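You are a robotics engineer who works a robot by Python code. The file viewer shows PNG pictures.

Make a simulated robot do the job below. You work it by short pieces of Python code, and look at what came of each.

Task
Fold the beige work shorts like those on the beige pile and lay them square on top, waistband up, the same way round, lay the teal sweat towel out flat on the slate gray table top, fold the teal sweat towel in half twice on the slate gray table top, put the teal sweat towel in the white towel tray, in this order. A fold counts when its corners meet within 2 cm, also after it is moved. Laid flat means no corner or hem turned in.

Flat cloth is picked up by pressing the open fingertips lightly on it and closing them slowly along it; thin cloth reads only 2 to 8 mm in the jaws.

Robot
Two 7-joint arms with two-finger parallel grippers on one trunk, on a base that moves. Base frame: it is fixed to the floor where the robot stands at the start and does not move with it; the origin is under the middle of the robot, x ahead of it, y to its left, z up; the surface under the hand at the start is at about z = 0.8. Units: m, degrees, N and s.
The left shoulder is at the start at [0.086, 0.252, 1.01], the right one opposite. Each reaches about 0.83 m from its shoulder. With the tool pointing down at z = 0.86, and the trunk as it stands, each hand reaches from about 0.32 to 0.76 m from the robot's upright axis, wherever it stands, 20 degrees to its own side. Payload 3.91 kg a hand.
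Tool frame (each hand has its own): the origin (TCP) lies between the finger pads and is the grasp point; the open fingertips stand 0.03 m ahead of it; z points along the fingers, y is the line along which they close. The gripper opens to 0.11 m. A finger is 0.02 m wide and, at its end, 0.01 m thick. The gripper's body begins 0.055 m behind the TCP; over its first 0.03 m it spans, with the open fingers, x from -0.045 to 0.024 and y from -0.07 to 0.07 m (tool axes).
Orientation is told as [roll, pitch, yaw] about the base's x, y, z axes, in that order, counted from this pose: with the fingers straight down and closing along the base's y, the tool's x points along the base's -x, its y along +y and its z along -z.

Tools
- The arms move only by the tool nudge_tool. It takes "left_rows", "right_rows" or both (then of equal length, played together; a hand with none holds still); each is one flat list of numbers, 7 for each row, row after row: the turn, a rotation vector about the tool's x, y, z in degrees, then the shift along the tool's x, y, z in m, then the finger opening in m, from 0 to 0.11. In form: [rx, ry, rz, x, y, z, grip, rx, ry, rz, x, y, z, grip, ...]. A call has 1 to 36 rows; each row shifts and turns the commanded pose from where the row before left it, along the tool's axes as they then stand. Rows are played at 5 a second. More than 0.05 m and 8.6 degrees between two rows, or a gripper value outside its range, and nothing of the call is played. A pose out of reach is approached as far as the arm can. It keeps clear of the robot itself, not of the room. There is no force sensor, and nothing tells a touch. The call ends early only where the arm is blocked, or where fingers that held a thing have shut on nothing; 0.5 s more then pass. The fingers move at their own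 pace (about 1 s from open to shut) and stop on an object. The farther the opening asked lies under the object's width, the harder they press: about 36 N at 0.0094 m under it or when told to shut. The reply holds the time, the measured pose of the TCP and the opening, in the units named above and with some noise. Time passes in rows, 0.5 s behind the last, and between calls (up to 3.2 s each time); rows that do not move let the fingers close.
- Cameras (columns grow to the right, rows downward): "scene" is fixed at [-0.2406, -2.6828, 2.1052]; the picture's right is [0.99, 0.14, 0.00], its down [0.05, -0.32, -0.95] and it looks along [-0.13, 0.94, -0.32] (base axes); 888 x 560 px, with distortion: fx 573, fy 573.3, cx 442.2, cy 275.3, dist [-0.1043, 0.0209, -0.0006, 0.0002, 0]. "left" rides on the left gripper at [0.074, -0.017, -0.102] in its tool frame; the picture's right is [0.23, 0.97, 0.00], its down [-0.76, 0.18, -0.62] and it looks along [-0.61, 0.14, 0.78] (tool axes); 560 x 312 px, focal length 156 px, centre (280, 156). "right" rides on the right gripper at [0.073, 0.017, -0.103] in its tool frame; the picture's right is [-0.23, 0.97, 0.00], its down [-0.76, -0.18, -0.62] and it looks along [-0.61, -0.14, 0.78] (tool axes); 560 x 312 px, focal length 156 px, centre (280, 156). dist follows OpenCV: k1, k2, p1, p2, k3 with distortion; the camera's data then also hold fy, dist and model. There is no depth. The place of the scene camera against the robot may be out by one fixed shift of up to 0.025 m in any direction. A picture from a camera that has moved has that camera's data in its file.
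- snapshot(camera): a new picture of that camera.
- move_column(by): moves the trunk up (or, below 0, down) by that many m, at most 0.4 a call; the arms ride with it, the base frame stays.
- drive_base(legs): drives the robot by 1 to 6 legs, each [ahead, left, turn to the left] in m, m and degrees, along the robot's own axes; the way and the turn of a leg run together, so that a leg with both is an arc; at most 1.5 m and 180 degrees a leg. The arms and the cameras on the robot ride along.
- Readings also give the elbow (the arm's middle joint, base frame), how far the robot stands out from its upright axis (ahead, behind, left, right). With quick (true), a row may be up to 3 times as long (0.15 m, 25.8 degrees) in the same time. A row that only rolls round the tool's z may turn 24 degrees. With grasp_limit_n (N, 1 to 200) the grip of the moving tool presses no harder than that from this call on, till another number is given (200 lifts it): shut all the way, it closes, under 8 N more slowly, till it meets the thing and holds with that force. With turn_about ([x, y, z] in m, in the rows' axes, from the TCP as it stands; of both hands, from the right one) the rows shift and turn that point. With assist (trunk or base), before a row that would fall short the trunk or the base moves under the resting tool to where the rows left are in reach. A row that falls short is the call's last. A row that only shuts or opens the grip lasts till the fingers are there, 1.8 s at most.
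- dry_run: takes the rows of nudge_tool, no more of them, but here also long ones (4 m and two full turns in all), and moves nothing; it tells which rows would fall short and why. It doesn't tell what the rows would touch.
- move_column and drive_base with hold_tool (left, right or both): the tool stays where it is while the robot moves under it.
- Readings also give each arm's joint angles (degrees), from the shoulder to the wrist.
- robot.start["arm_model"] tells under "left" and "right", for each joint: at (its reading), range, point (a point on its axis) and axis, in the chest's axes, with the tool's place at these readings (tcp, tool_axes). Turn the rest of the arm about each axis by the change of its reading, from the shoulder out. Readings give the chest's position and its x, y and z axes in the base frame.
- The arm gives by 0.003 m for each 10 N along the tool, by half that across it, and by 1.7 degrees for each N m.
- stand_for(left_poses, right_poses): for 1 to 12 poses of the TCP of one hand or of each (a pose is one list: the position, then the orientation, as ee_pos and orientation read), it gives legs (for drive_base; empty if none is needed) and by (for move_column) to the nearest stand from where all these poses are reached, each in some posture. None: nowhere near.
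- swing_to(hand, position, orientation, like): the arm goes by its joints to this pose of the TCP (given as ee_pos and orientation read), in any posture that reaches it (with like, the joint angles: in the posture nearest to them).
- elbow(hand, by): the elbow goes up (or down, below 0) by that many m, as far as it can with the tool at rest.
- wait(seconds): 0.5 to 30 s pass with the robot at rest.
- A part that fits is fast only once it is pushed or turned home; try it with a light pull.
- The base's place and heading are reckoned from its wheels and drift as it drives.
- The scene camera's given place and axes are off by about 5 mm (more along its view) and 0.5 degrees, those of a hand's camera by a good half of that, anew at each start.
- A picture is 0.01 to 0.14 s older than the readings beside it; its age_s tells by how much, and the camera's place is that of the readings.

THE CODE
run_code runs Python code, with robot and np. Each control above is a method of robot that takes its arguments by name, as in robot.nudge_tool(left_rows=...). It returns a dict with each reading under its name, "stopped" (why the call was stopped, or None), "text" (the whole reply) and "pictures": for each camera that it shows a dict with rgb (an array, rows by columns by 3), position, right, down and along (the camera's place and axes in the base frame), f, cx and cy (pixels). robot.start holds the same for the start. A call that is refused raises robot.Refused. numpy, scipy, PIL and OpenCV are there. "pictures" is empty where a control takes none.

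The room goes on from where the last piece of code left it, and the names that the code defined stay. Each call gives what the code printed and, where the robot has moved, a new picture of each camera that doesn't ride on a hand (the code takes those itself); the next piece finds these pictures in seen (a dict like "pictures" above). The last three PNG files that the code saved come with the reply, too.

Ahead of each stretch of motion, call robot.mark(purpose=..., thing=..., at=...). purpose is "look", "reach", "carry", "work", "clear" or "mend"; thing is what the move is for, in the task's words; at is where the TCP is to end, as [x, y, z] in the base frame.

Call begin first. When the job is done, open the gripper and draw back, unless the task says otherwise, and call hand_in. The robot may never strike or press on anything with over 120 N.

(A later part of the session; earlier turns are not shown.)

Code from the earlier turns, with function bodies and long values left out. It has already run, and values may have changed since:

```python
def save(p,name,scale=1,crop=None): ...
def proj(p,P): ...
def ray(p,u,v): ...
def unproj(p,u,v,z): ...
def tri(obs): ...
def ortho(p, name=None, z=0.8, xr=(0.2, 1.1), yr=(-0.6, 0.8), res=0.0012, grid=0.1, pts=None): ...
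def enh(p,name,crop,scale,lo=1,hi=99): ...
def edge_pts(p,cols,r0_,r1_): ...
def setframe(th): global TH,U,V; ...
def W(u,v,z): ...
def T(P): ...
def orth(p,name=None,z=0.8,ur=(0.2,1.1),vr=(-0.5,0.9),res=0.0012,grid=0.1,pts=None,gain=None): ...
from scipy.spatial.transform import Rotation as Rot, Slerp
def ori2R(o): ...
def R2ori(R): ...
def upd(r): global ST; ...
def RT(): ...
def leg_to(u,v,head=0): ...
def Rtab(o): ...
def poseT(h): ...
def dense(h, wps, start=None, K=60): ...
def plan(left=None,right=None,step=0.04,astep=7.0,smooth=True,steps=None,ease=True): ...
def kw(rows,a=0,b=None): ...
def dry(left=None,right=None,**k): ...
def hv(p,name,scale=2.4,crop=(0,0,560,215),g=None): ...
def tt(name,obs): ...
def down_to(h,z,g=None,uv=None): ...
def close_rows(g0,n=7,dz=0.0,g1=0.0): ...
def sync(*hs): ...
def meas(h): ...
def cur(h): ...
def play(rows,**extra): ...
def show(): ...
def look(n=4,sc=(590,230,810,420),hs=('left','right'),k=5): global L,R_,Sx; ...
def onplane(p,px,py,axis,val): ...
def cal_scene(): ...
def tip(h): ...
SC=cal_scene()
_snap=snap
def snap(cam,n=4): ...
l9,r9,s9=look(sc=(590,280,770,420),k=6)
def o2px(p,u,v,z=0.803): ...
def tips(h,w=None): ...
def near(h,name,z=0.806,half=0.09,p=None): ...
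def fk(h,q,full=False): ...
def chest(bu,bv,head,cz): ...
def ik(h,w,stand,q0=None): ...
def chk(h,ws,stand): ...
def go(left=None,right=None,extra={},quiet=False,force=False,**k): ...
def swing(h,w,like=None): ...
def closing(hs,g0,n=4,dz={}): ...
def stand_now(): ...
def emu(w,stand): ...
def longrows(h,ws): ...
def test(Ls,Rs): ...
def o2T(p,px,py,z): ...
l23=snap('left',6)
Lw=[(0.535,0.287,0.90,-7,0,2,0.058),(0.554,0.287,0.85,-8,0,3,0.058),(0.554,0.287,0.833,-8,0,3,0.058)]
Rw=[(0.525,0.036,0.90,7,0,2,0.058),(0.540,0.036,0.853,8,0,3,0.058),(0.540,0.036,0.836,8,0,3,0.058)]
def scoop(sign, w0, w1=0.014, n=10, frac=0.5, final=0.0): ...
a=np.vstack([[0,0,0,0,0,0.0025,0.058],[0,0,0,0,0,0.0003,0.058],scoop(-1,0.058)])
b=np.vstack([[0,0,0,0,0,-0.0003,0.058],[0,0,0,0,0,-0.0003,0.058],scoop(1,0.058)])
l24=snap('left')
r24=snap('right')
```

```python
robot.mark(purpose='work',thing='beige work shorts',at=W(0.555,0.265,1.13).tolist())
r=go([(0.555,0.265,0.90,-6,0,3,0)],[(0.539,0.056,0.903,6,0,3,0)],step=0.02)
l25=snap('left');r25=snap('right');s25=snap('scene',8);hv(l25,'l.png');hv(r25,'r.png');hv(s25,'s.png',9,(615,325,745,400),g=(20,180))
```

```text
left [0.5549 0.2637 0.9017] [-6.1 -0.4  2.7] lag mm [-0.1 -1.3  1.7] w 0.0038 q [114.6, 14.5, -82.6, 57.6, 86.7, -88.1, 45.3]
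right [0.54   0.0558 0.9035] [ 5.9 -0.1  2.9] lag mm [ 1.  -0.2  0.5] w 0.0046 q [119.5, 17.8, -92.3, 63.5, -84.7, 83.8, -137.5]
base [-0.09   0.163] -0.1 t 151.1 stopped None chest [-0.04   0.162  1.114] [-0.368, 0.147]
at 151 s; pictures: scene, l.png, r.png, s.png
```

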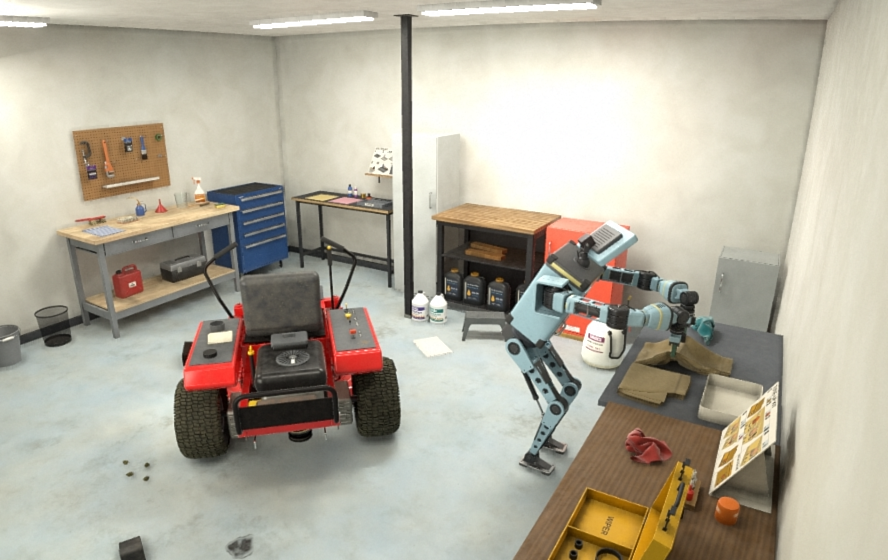

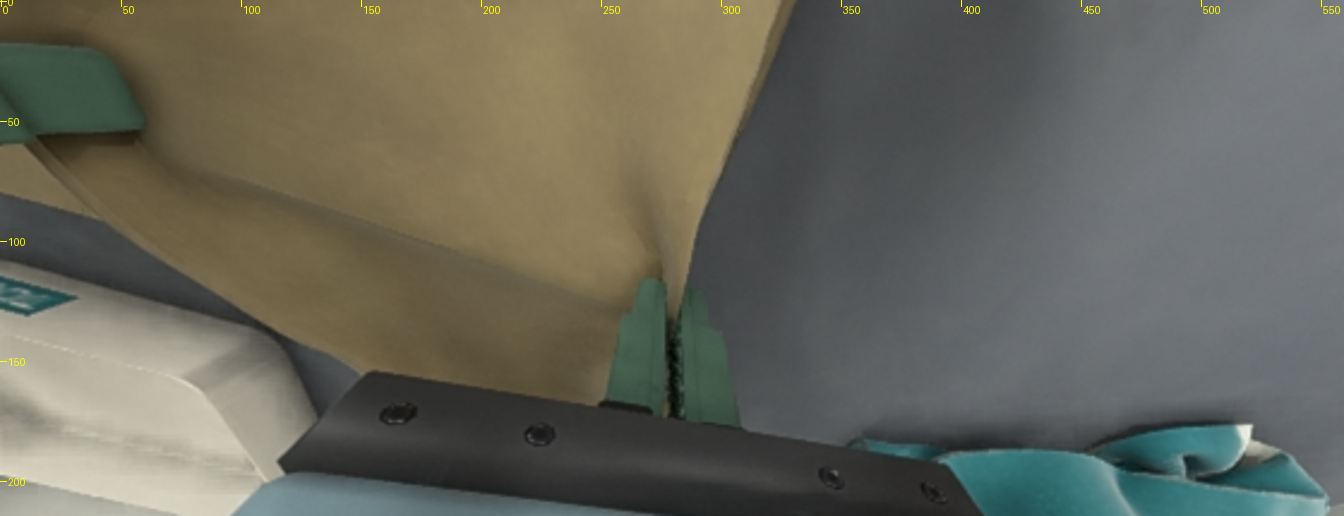

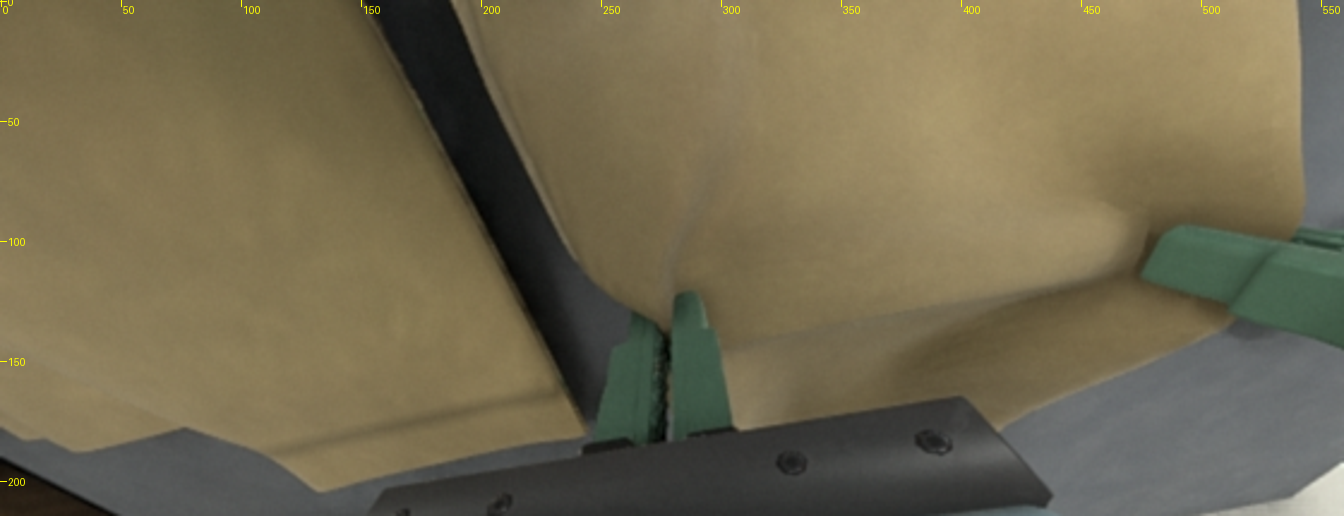

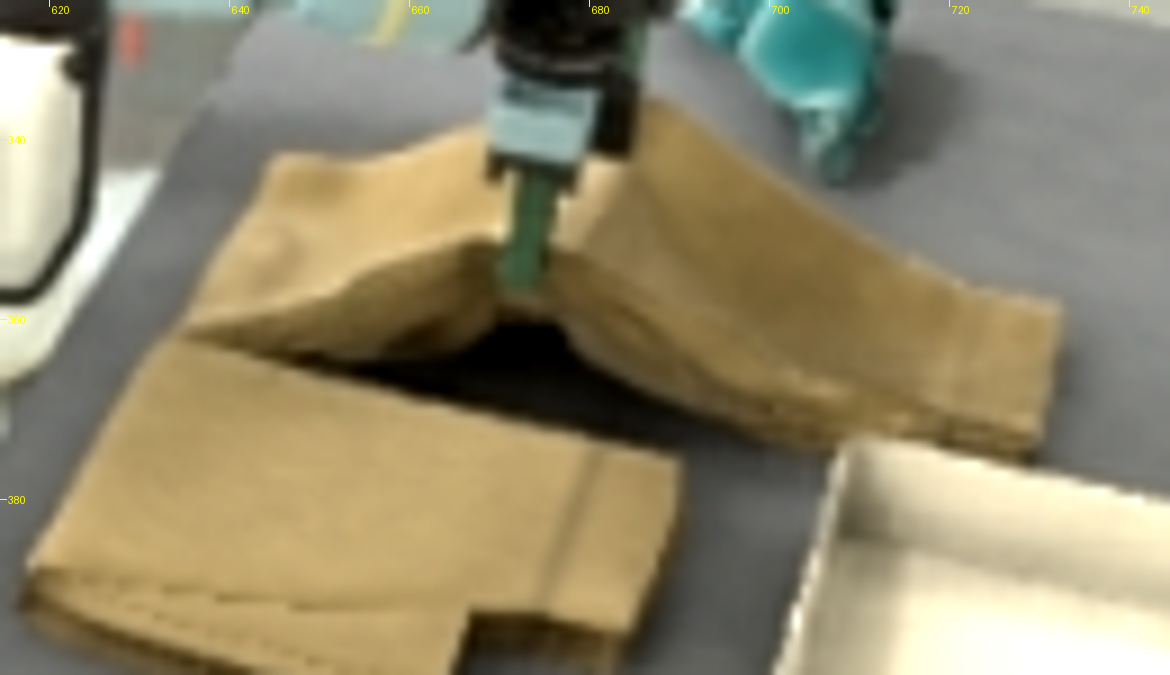

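```python
r=go([(0.556,0.266,1.02,-4,-5,1,0),(0.56,0.266,1.14,-4,-12,0,0)],[(0.546,0.058,1.022,4,-5,1,0),(0.557,0.058,1.142,4,-12,0,0)],step=0.025)
l26=snap('left');r26=snap('right');s26=snap('scene',8);hv(l26,'l.png');hv(r26,'r.png');hv(s26,'s.png',7,(615,265,765,400),g=(20,190))
```

```text
left [0.5586 0.2652 1.141 ] [ -4.1 -12.2   0.1] lag mm [-1.4 -0.8  1. ] w 0.0038 q [136.8, 11.6, -78.2, 52.7, 89.2, -100.5, 41.9]
right [0.5563 0.0591 1.142 ] [  3.9 -12.2  -0. ] lag mm [-0.7  1.1  0. ] w 0.0046 q [140.8, 12.7, -87.0, 53.8, -82.9, 96.6, -137.8]
base [-0.09   0.163] -0.1 t 153.8 stopped None chest [-0.039  0.163  1.113] [-0.368, 0.147]
at 157 s; pictures: scene, l.png, r.png, s.png
```

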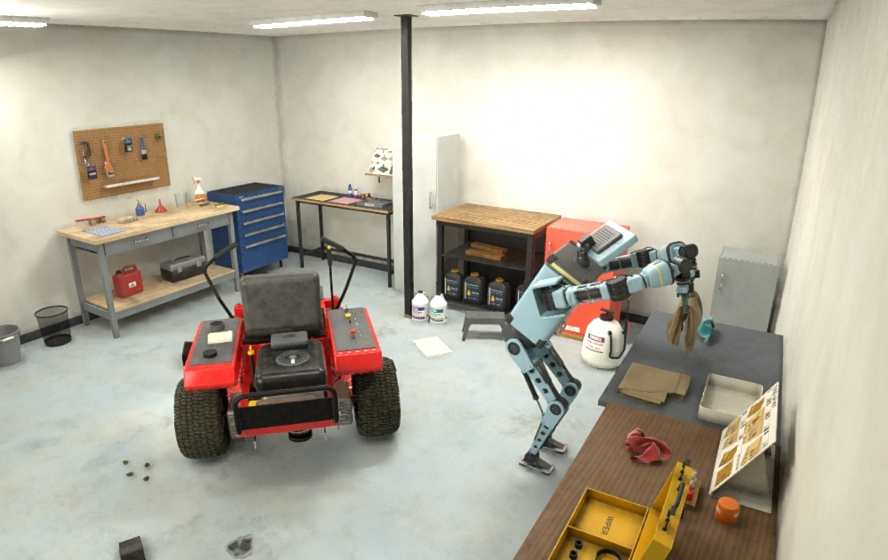

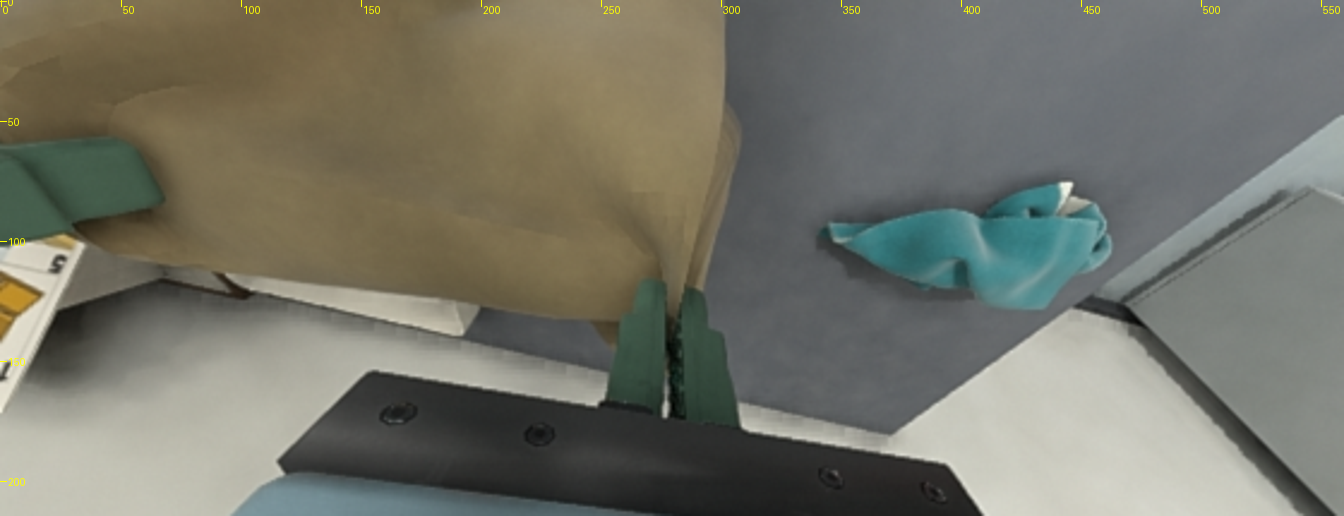

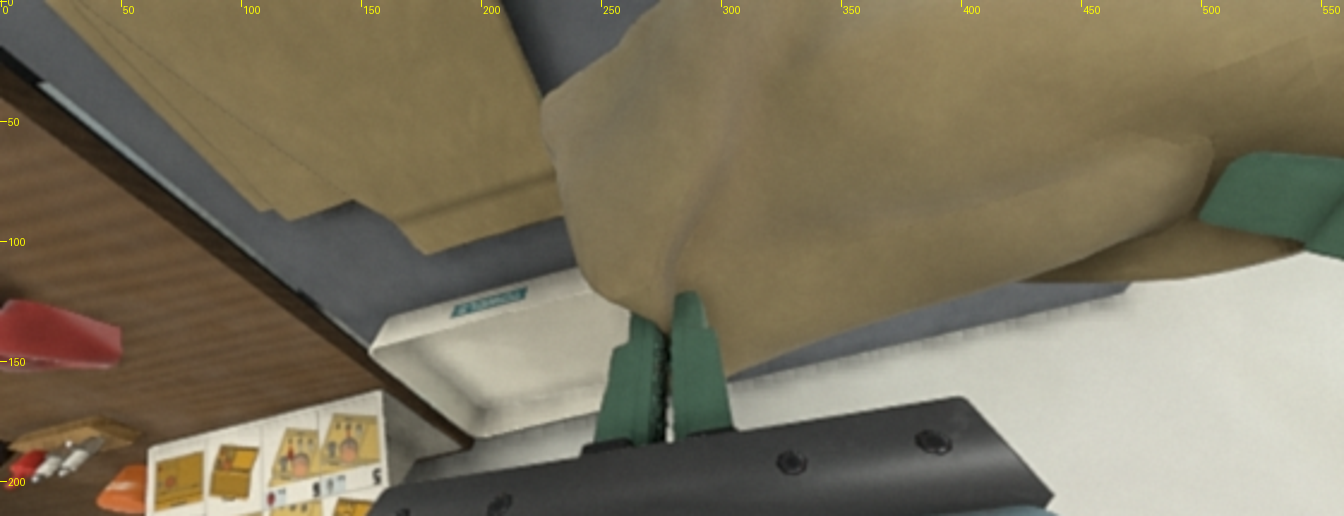

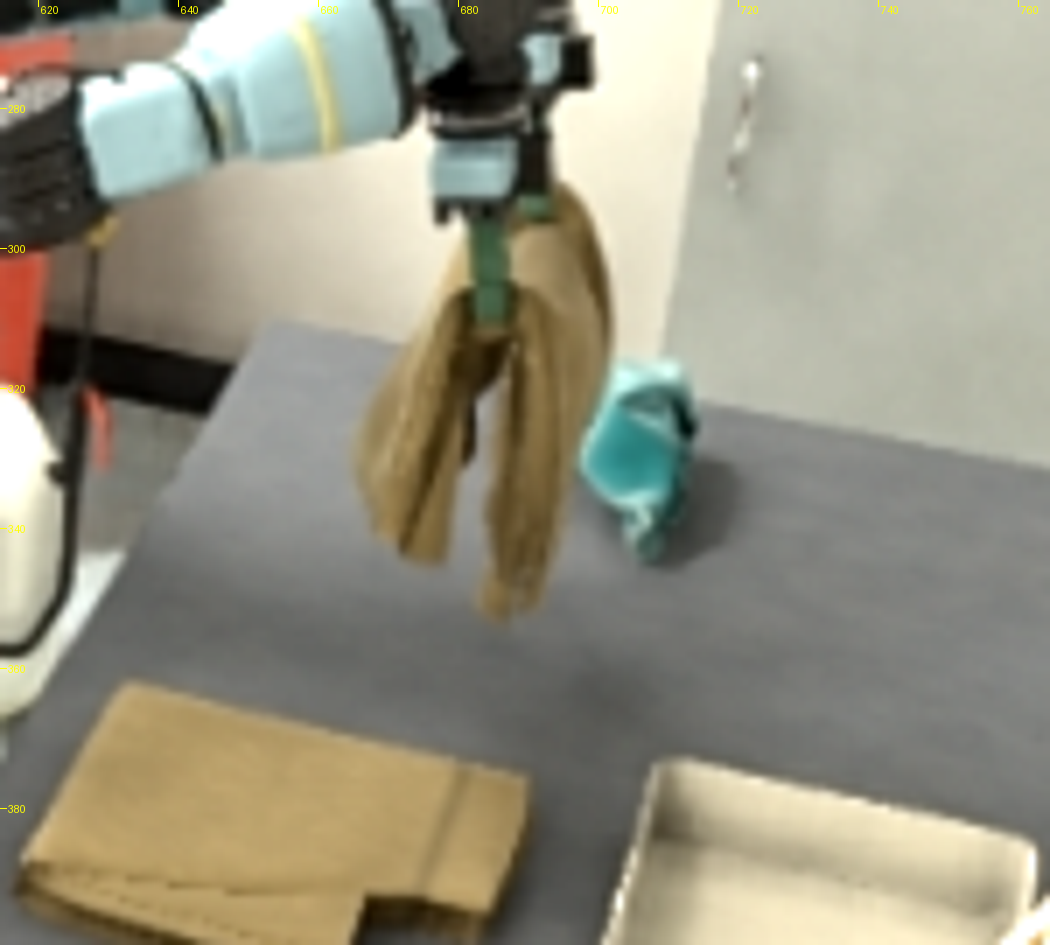

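```python
robot.mark(purpose='carry',thing='beige work shorts',at=W(0.36,-0.06,0.865).tolist())
s=stand_now()
r=upd(robot.drive_base(legs=[leg_to(s[0],s[1]-0.323,0)])); sync(); show()
l27=snap('left');r27=snap('right');s27=snap('scene',8);hv(l27,'l.png');hv(r27,'r.png');hv(s27,'s.png',7,(600,285,750,420),g=(20,190))
```

```text
left [ 0.5566 -0.0667  1.141 ] [ -4.1 -12.2  -0.3] lag mm [0. 0. 0.] w 0.0038 q [136.8, 11.6, -78.2, 52.7, 89.2, -100.5, 41.9]
right [ 0.553  -0.2722  1.1419] [  3.9 -12.2  -0.5] lag mm [0. 0. 0.] w 0.0046 q [140.7, 12.6, -87.0, 53.7, -82.9, 96.6, -137.9]
base [-0.092 -0.167] -0.4 t 160.9 stopped None chest [-0.042 -0.165  1.114] [-0.368, 0.146]
at 163 s; pictures: scene, l.png, r.png, s.png
```

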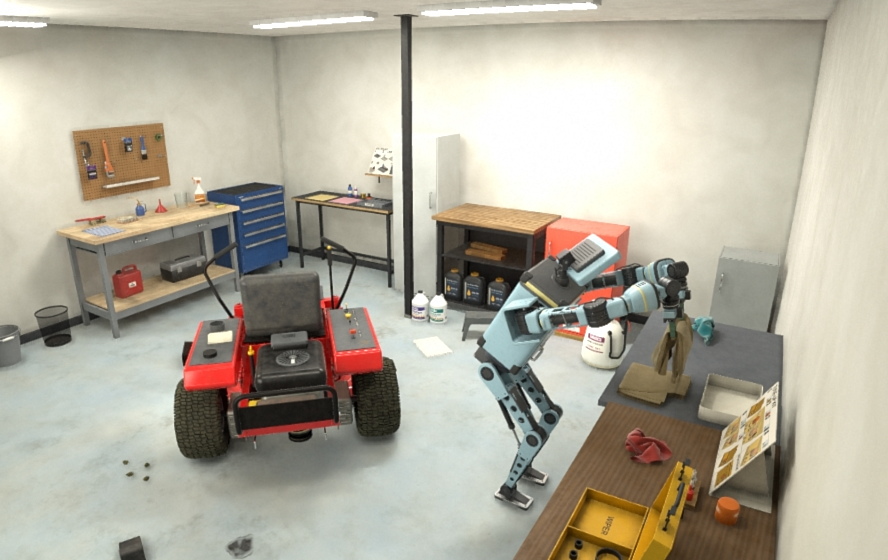

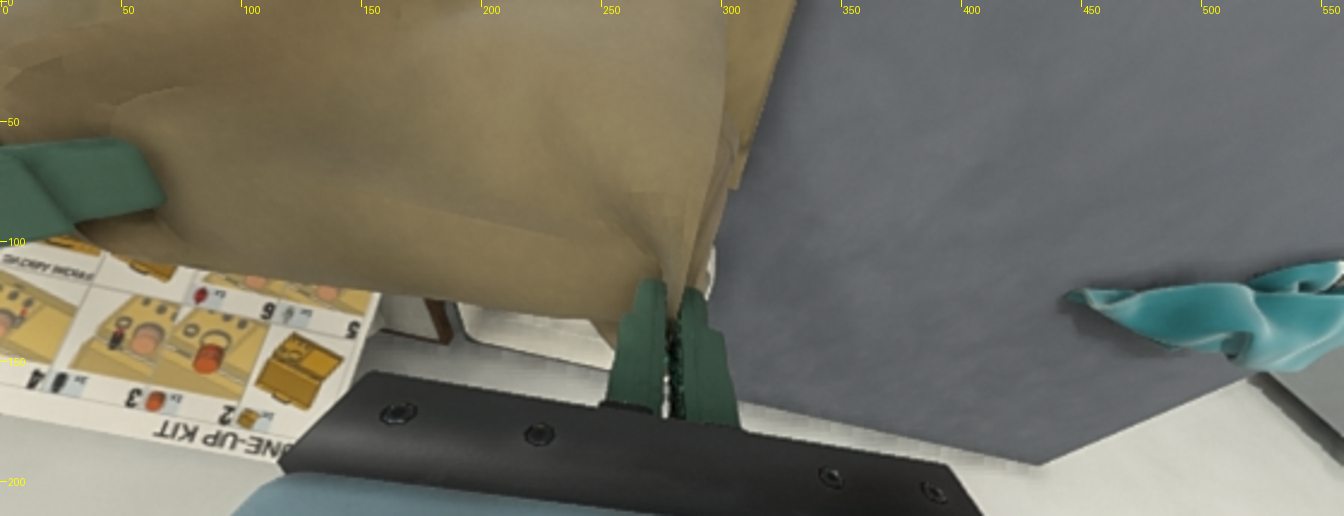

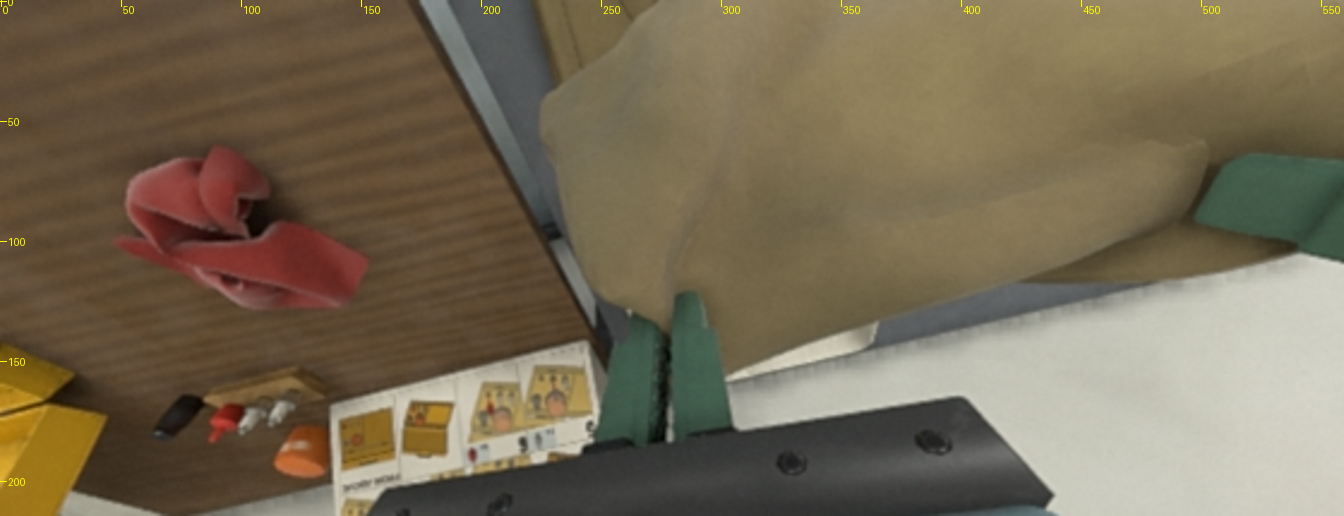

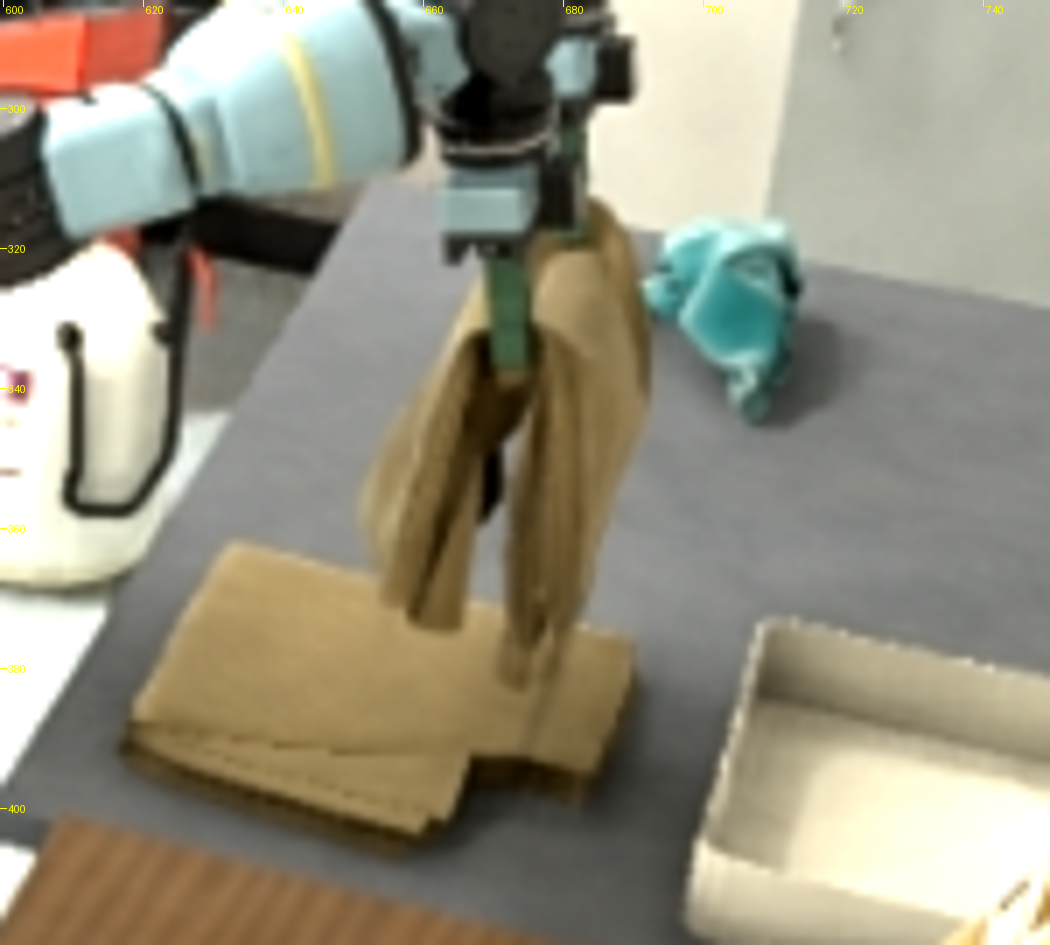

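```python
print('pile far-left now',o2T(l27,307.5,78,0.825),'edge',o2T(l27,331,0,0.825),' earlier left cam:',o2T(l23,*o2px(l23,0.636,-0.022,0.812),0.825))
def tipW(u,v,z,roll,pitch,yaw,g=0):
    R=ori2R([roll,pitch,yaw]); p=np.array([u,v,z])-R[:,2]*0.03; return (*p,roll,pitch,yaw,g)
print(T(tip('left')),T(tip('right')))
```

```text
pile far-left now [ 0.6215 -0.0231  0.825 ] edge [ 0.4831 -0.0277  0.825 ]  earlier left cam: [ 0.623  -0.0091  0.825 ]
[ 0.56294099 -0.06884805  1.11175257] [ 0.55930066 -0.27025219  1.11264543]
at 163 s; pictures: none, as the robot has not moved
```

```python
CAMFIX={'left':(1.9,1.1),'right':(0.0,0.4)}
def fixcam(p,cam):
    a,b=np.radians(CAMFIX[cam]); r,d,al=[np.array(p[k],float) for k in('right','down','along')]
    Rr=Rot.from_rotvec(np.cross(al,d)*a+np.cross(al,r)*b).as_matrix()
    p=dict(p); p['right'],p['down'],p['along']=Rr@r,Rr@d,Rr@al; return p
def snap(cam,n=4):
    p=_snap(cam,n)
    if cam=='scene': p.update(SC); return p
    return fixcam(p,cam)
print(o2T(fixcam(l27,'left'),307.5,78,0.825), T(tri([(fixcam(l9,'left'),*o2px(l9,0.654,0.224)),(fixcam(r9,'right'),*o2px(r9,0.665,0.229))])[0]),tri([(fixcam(l9,'left'),*o2px(l9,0.654,0.224)),(fixcam(r9,'right'),*o2px(r9,0.665,0.229))])[1])
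Lw=[tipW(0.645,-0.054,1.115,-4,-32,0),tipW(0.662,-0.052,1.07,-4,-42,0),tipW(0.645,-0.052,1.03,-4,-45,0)]
Rw=[tipW(0.643,-0.256,1.115,4,-32,0),tipW(0.660,-0.254,1.07,4,-42,0),tipW(0.643,-0.254,1.03,4,-45,0)]
r=go(Lw,Rw,step=0.025)
l28=snap('left');r28=snap('right');s28=snap('scene',8);hv(l28,'l.png');hv(r28,'r.png');hv(s28,'s.png',9,(610,320,730,420),g=(20,190))
```

```text
[ 0.6341 -0.0118  0.825 ] [0.66670446 0.23255323 0.80205555] [0.0008, 0.0008]
left [ 0.624  -0.0508  1.0516] [ -4.4 -45.    0.2] lag mm [ 0.1 -0.9  0.4] w 0.0038 q [126.1, 24.5, -86.0, 78.6, 59.5, -68.5, 57.8]
right [ 0.6218 -0.2562  1.0516] [  4.2 -44.9   0.2] lag mm [-0.  -0.1  0.4] w 0.0046 q [133.0, 20.0, -97.1, 76.1, -114.0, 62.9, -117.9]
base [-0.092 -0.167] -0.4 t 164.7 stopped None chest [-0.042 -0.165  1.114] [-0.368, 0.146]
at 168 s; pictures: scene, l.png, r.png, s.png
```

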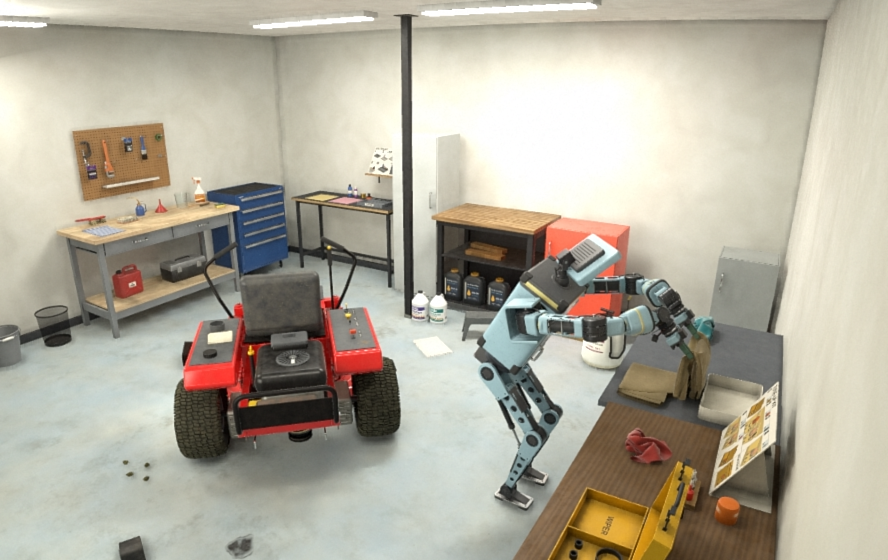

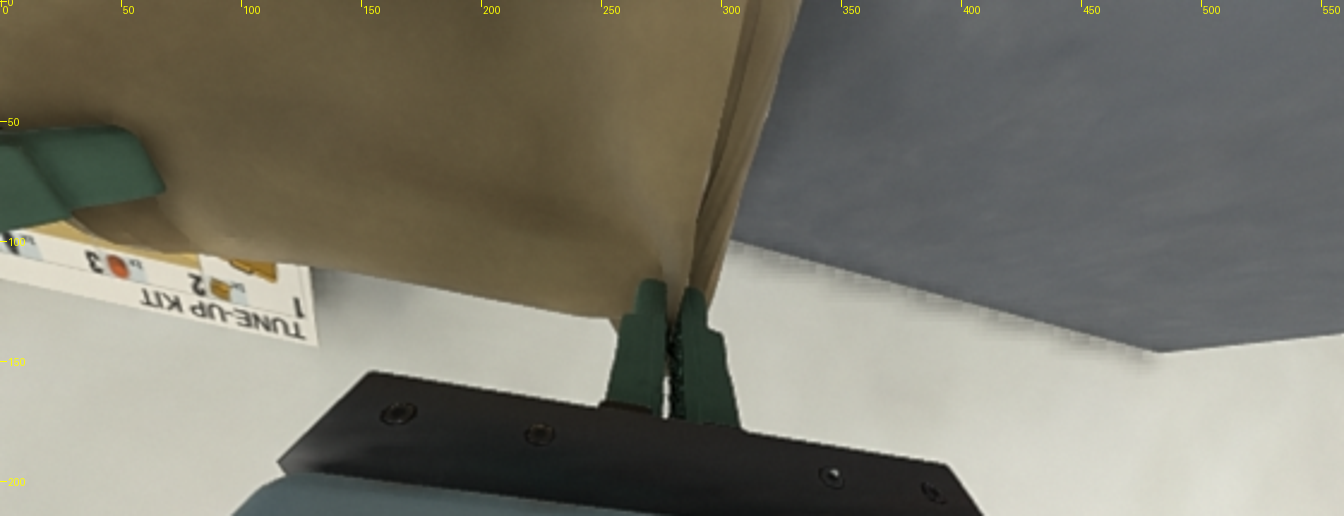

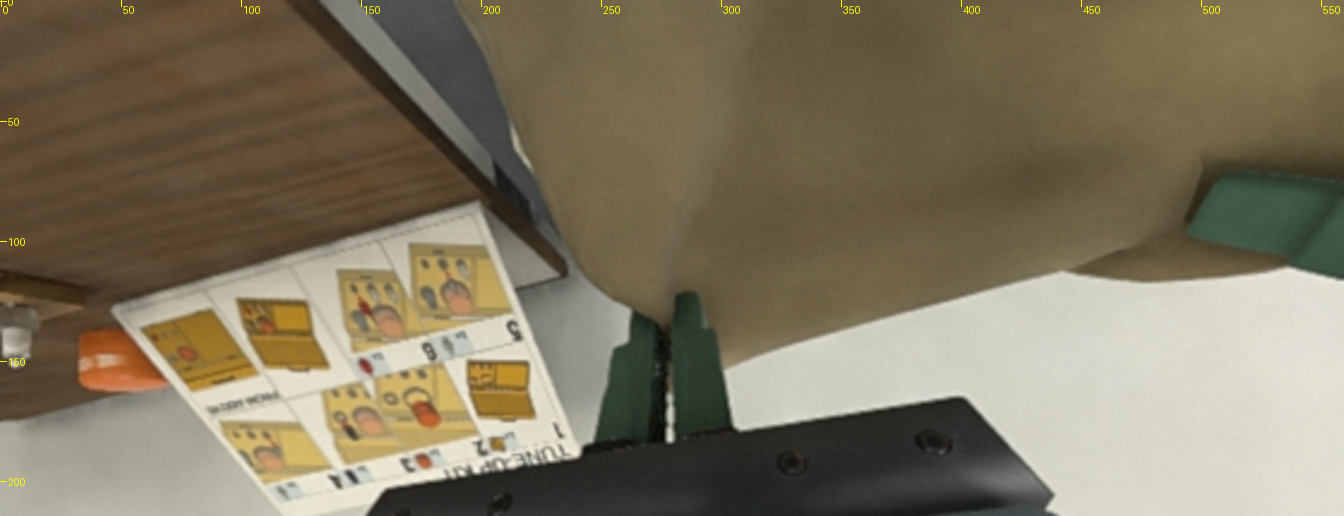

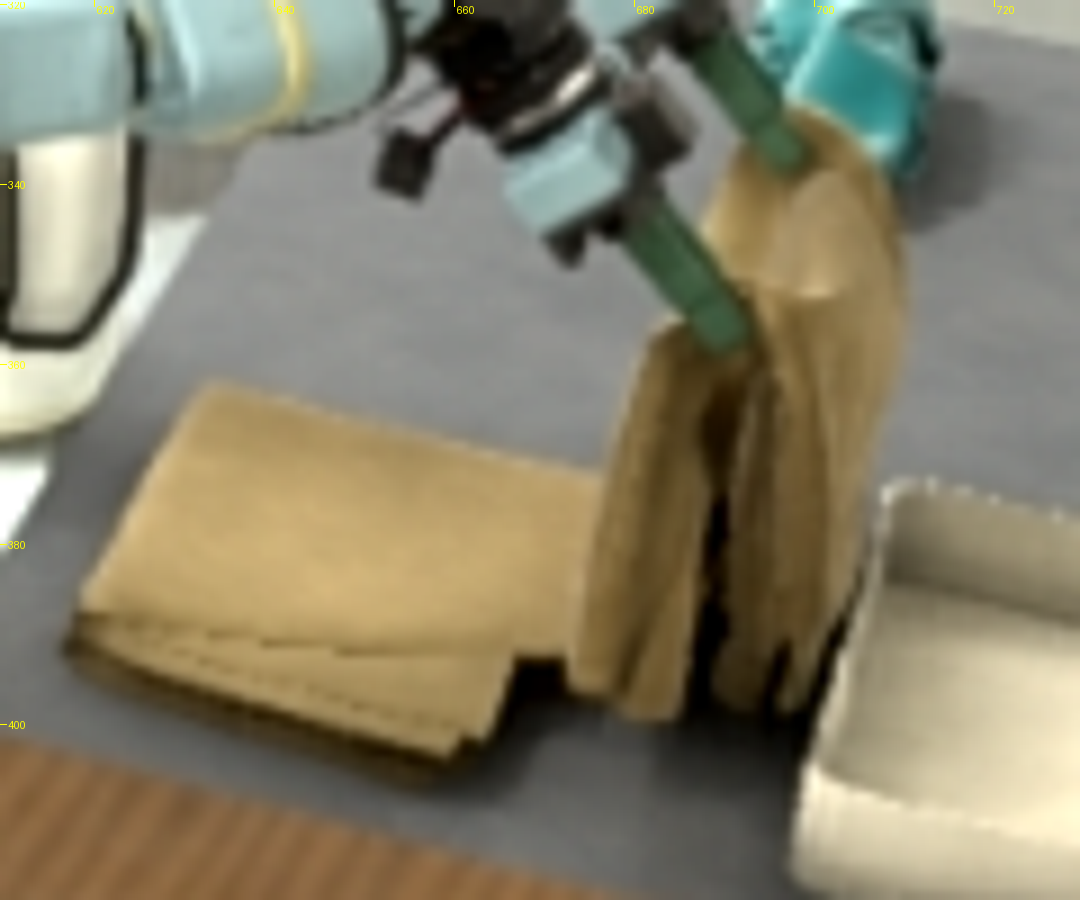

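```python
show()
Lw=[tipW(0.60,-0.053,1.01,-4,-45,0),tipW(0.53,-0.055,0.975,-4,-47,0),tipW(0.455,-0.057,0.925,-4,-50,0)]
Rw=[tipW(0.599,-0.255,1.01,4,-45,0),tipW(0.53,-0.257,0.975,4,-47,0),tipW(0.456,-0.259,0.925,4,-50,0)]
r=go(Lw,Rw,step=0.02)
l29=snap('left');r29=snap('right');s29=snap('scene',8);hv(l29,'l.png');hv(r29,'r.png');hv(s29,'s.png',9,(595,330,715,420),g=(20,190))
```

```text
left [ 0.624  -0.0508  1.0516] [ -4.4 -45.    0.2] lag mm [ 0.1 -0.9  0.4] w 0.0038 q [126.1, 24.5, -86.0, 78.6, 59.5, -68.5, 57.8]
right [ 0.6218 -0.2562  1.0516] [  4.2 -44.9   0.2] lag mm [-0.  -0.1  0.4] w 0.0046 q [133.0, 20.0, -97.1, 76.1, -114.0, 62.9, -117.9]
base [-0.092 -0.167] -0.4 t 164.7 stopped None chest [-0.042 -0.165  1.114] [-0.368, 0.146]
left [ 0.4322 -0.0556  0.9445] [ -4.4 -49.8   0.1] lag mm [ 0.1 -0.6  0.3] w 0.0038 q [117.7, 37.9, -95.0, 127.6, 34.9, -83.3, 93.3]
right [ 0.4329 -0.2613  0.9449] [  4.1 -49.7   0.2] lag mm [-0.2 -0.2  0.7] w 0.0046 q [127.7, 32.8, -105.4, 125.6, -141.8, 78.6, -79.1]
base [-0.092 -0.167] -0.4 t 170.8 stopped None chest [-0.042 -0.165  1.113] [-0.368, 0.146]
at 171 s; pictures: scene, l.png, r.png, s.png
```

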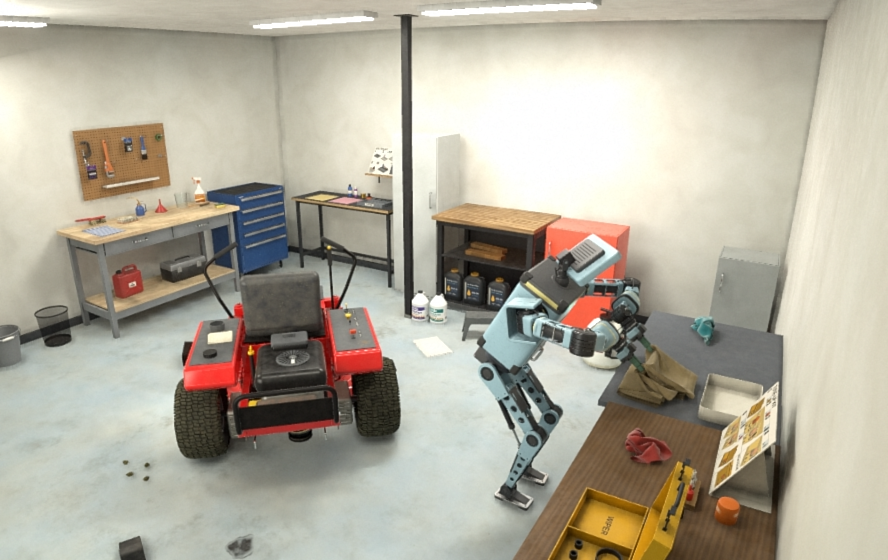

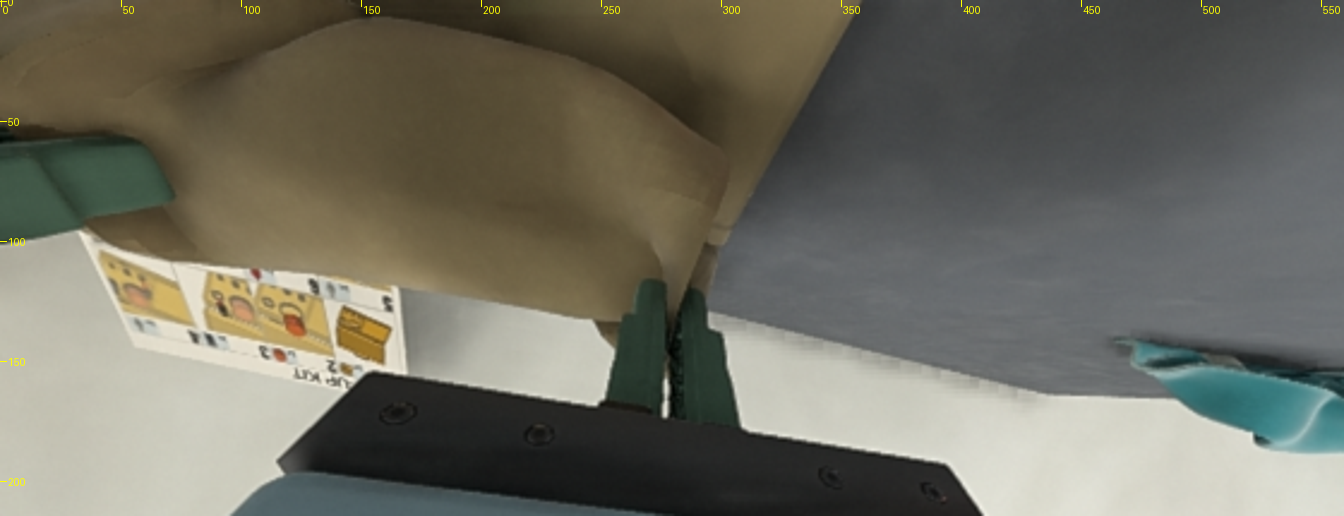

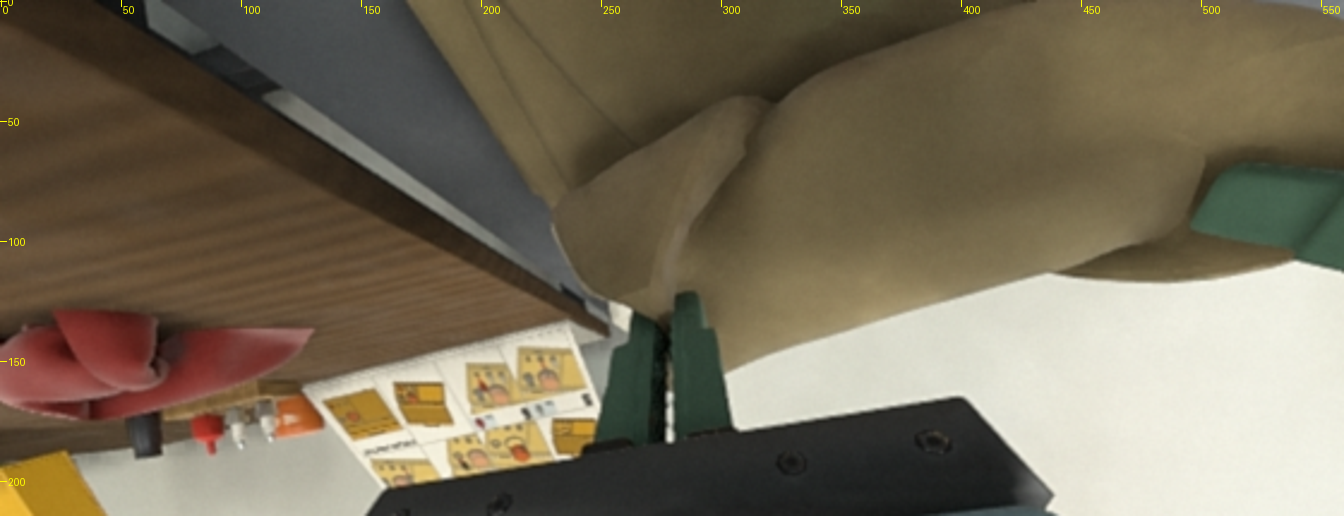

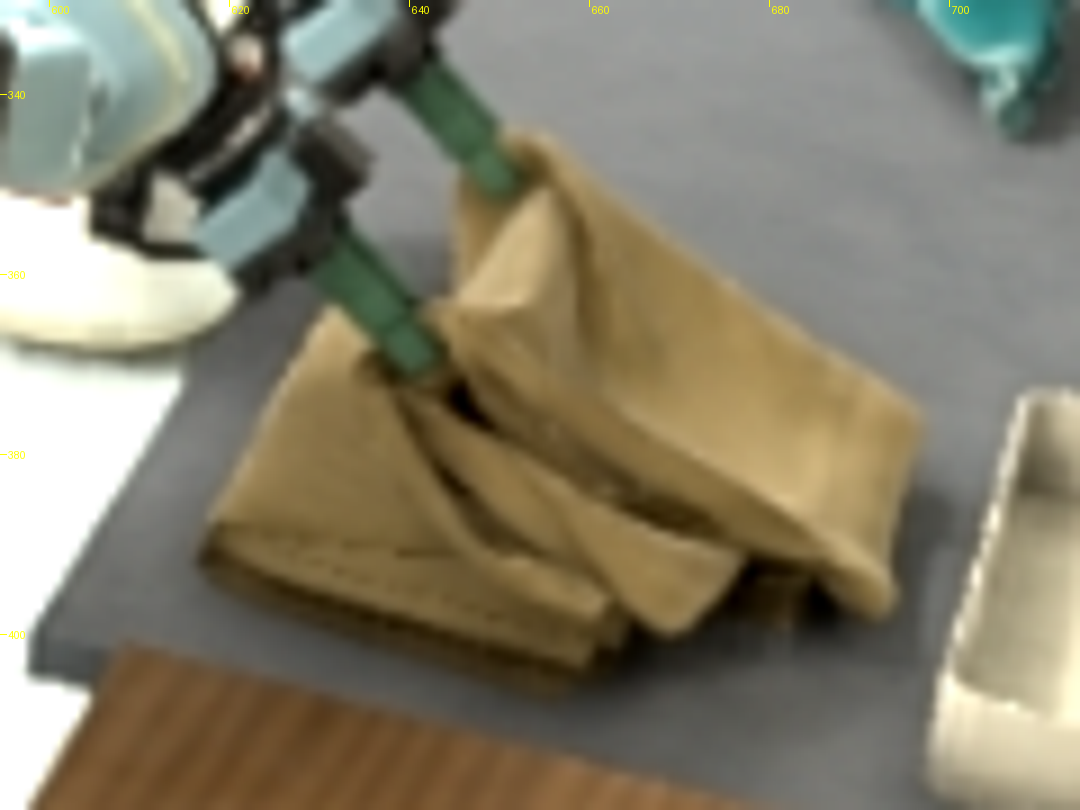

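```python
Lw=[tipW(0.415,-0.058,0.888,-4,-52,0),tipW(0.385,-0.058,0.858,-4,-54,0)]
Rw=[tipW(0.417,-0.261,0.888,4,-52,0),tipW(0.388,-0.262,0.858,4,-54,0)]
r=go(Lw,Rw,step=0.016)
l30=snap('left');r30=snap('right');s30=snap('scene',10);hv(l30,'l.png');hv(r30,'r.png');hv(s30,'s.png',10,(595,340,710,420),g=(20,190))
```

```text
left [ 0.361  -0.0569  0.8767] [ -4.1 -53.9  -0.1] lag mm [ 0.2 -1.   1.1] w 0.0038 q [107.6, 36.3, -104.5, 137.6, 14.3, -93.2, 104.1]
right [ 0.3641 -0.2646  0.8768] [  4.2 -54.2   0.2] lag mm [ 0.4 -0.5  1.2] w 0.0046 q [117.7, 30.8, -114.1, 135.7, -162.1, 90.3, -66.9]
base [-0.092 -0.167] -0.4 t 172.9 stopped None chest [-0.042 -0.166  1.114] [-0.368, 0.146]
at 178 s; pictures: scene, l.png, r.png, s.png
```

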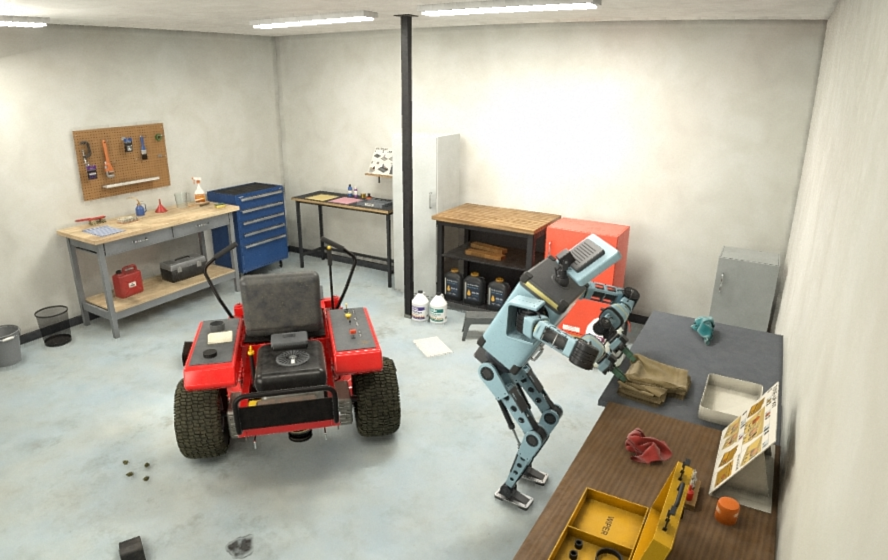

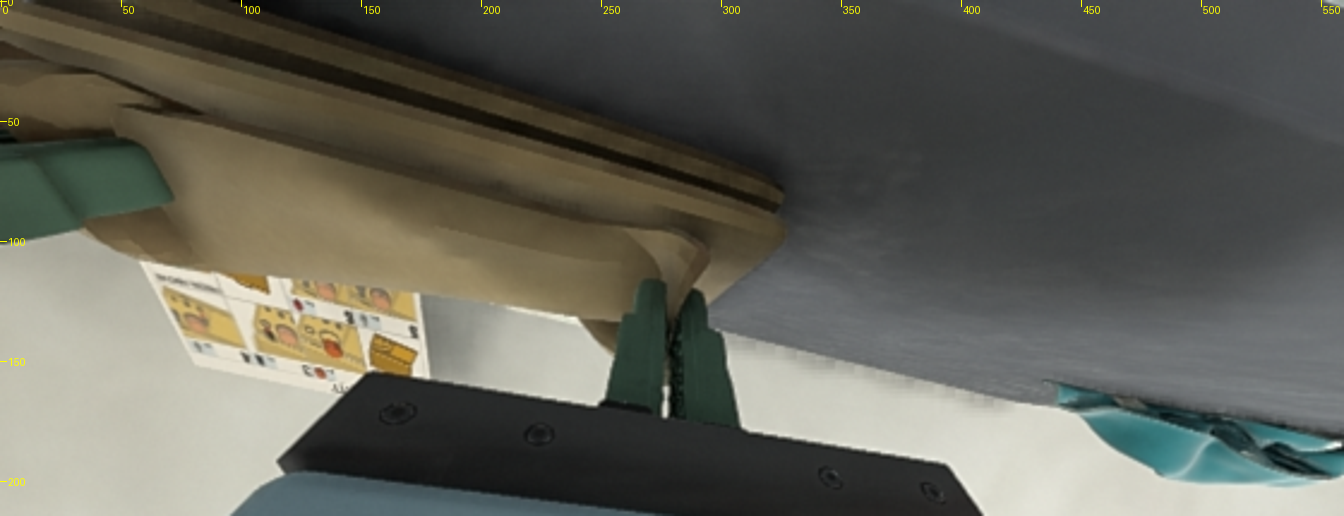

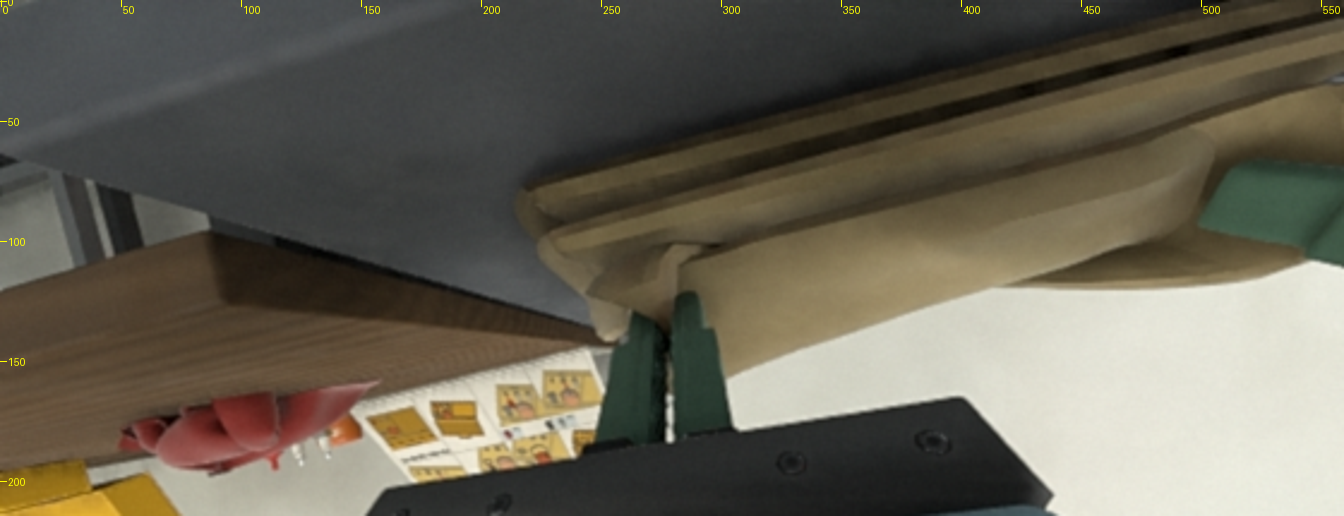

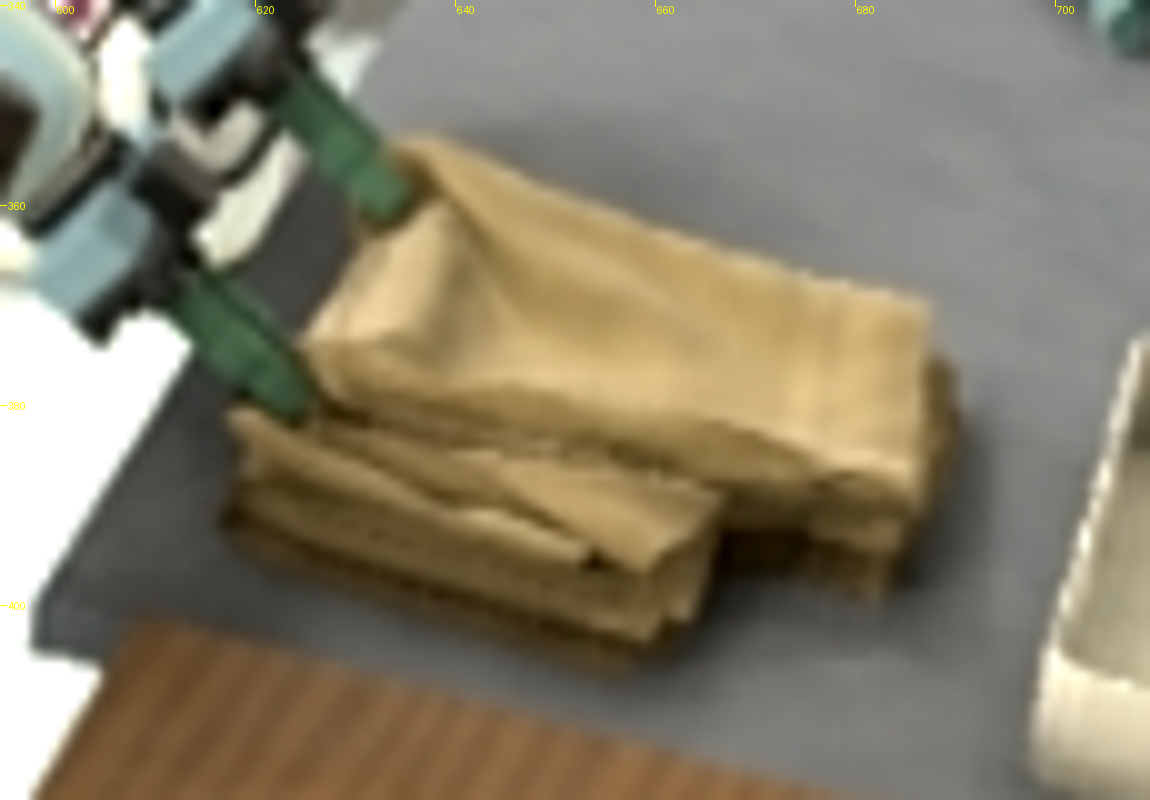

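```python
for nm,px,zs in(('upper hem',(659.5,396.5),(0.835,0.845)),('lower hem',(653.5,395.5),(0.835,0.845)),('waist left',(687.5,369.5),(0.845,0.855)),('waist right',(686.5,388),(0.845,0.855)),('pile hem',(659.5,403.3),(0.825,))):
    print(nm,[o2T(s30,*px,z) for z in zs])
r=go([tipW(0.384,-0.058,0.848,-4,-54,0)],[tipW(0.387,-0.262,0.848,4,-54,0)],step=0.012,quiet=True)
robot.mark(purpose='clear',thing='beige work shorts',at=W(0.42,0.0,1.02).tolist())
play({'left':np.array([[0,0,0,0,0.012,0,0.035],[0,0,0,0,0.008,-0.004,0.055]],float),'right':np.array([[0,0,0,0,-0.012,0,0.035],[0,0,0,0,-0.008,-0.004,0.055]],float)})
Lw=[tipW(0.345,-0.035,0.885,-3,-50,0,0.06),(0.35,-0.02,0.99,0,-25,0,0.07),(0.42,0.0,1.05,0,-2,-10,0.07)]
Rw=[tipW(0.348,-0.285,0.885,3,-50,0,0.06),(0.35,-0.30,0.99,0,-25,0,0.07),(0.44,-0.32,1.05,0,-2,10,0.07)]
r=go(Lw,Rw); sync()
l31=snap('left',8);r31=snap('right',8);s31=snap('scene',10);hv(s31,'s.png',10,(595,340,710,420),g=(20,190))
orth(l31,'l.png',z=0.845,ur=(0.32,0.70),vr=(-0.38,0.06),res=0.0004,grid=0.02,gain=(30,190))
orth(r31,'r.png',z=0.845,ur=(0.32,0.70),vr=(-0.38,0.06),res=0.0004,grid=0.02,gain=(30,190))
```

```text
upper hem [array([ 0.5476, -0.2925,  0.835 ]), array([ 0.5498, -0.3104,  0.845 ])]
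lower hem [array([ 0.5231, -0.2965,  0.835 ]), array([ 0.5254, -0.3145,  0.845 ])]
waist left [array([0.6179, 0.0014, 0.845 ]), array([ 0.6195, -0.019 ,  0.855 ])]
waist right [array([ 0.6408, -0.1794,  0.845 ]), array([ 0.6422, -0.1983,  0.855 ])]
pile hem [array([ 0.5565, -0.3314,  0.825 ])]
NOT PLAYED: left hand would fall short: row 2 (row 2: joint 4 at its end (1 is at the shoulder); short by 0.031 m and 5.0 degrees; another posture of the arm reaches the last pose; with assist the robot looks for a place from which the rows are in reach)
right hand would fall short: row 2 (row 2: joint 4 at its end (1 is at the shoulder); short by 0.012 m and 2.0 degrees; another posture of the arm reaches the last pose; with assist the robot looks for a place from which the rows are in reach)
at 180 s; pictures: scene, s.png, l.png, r.png
```

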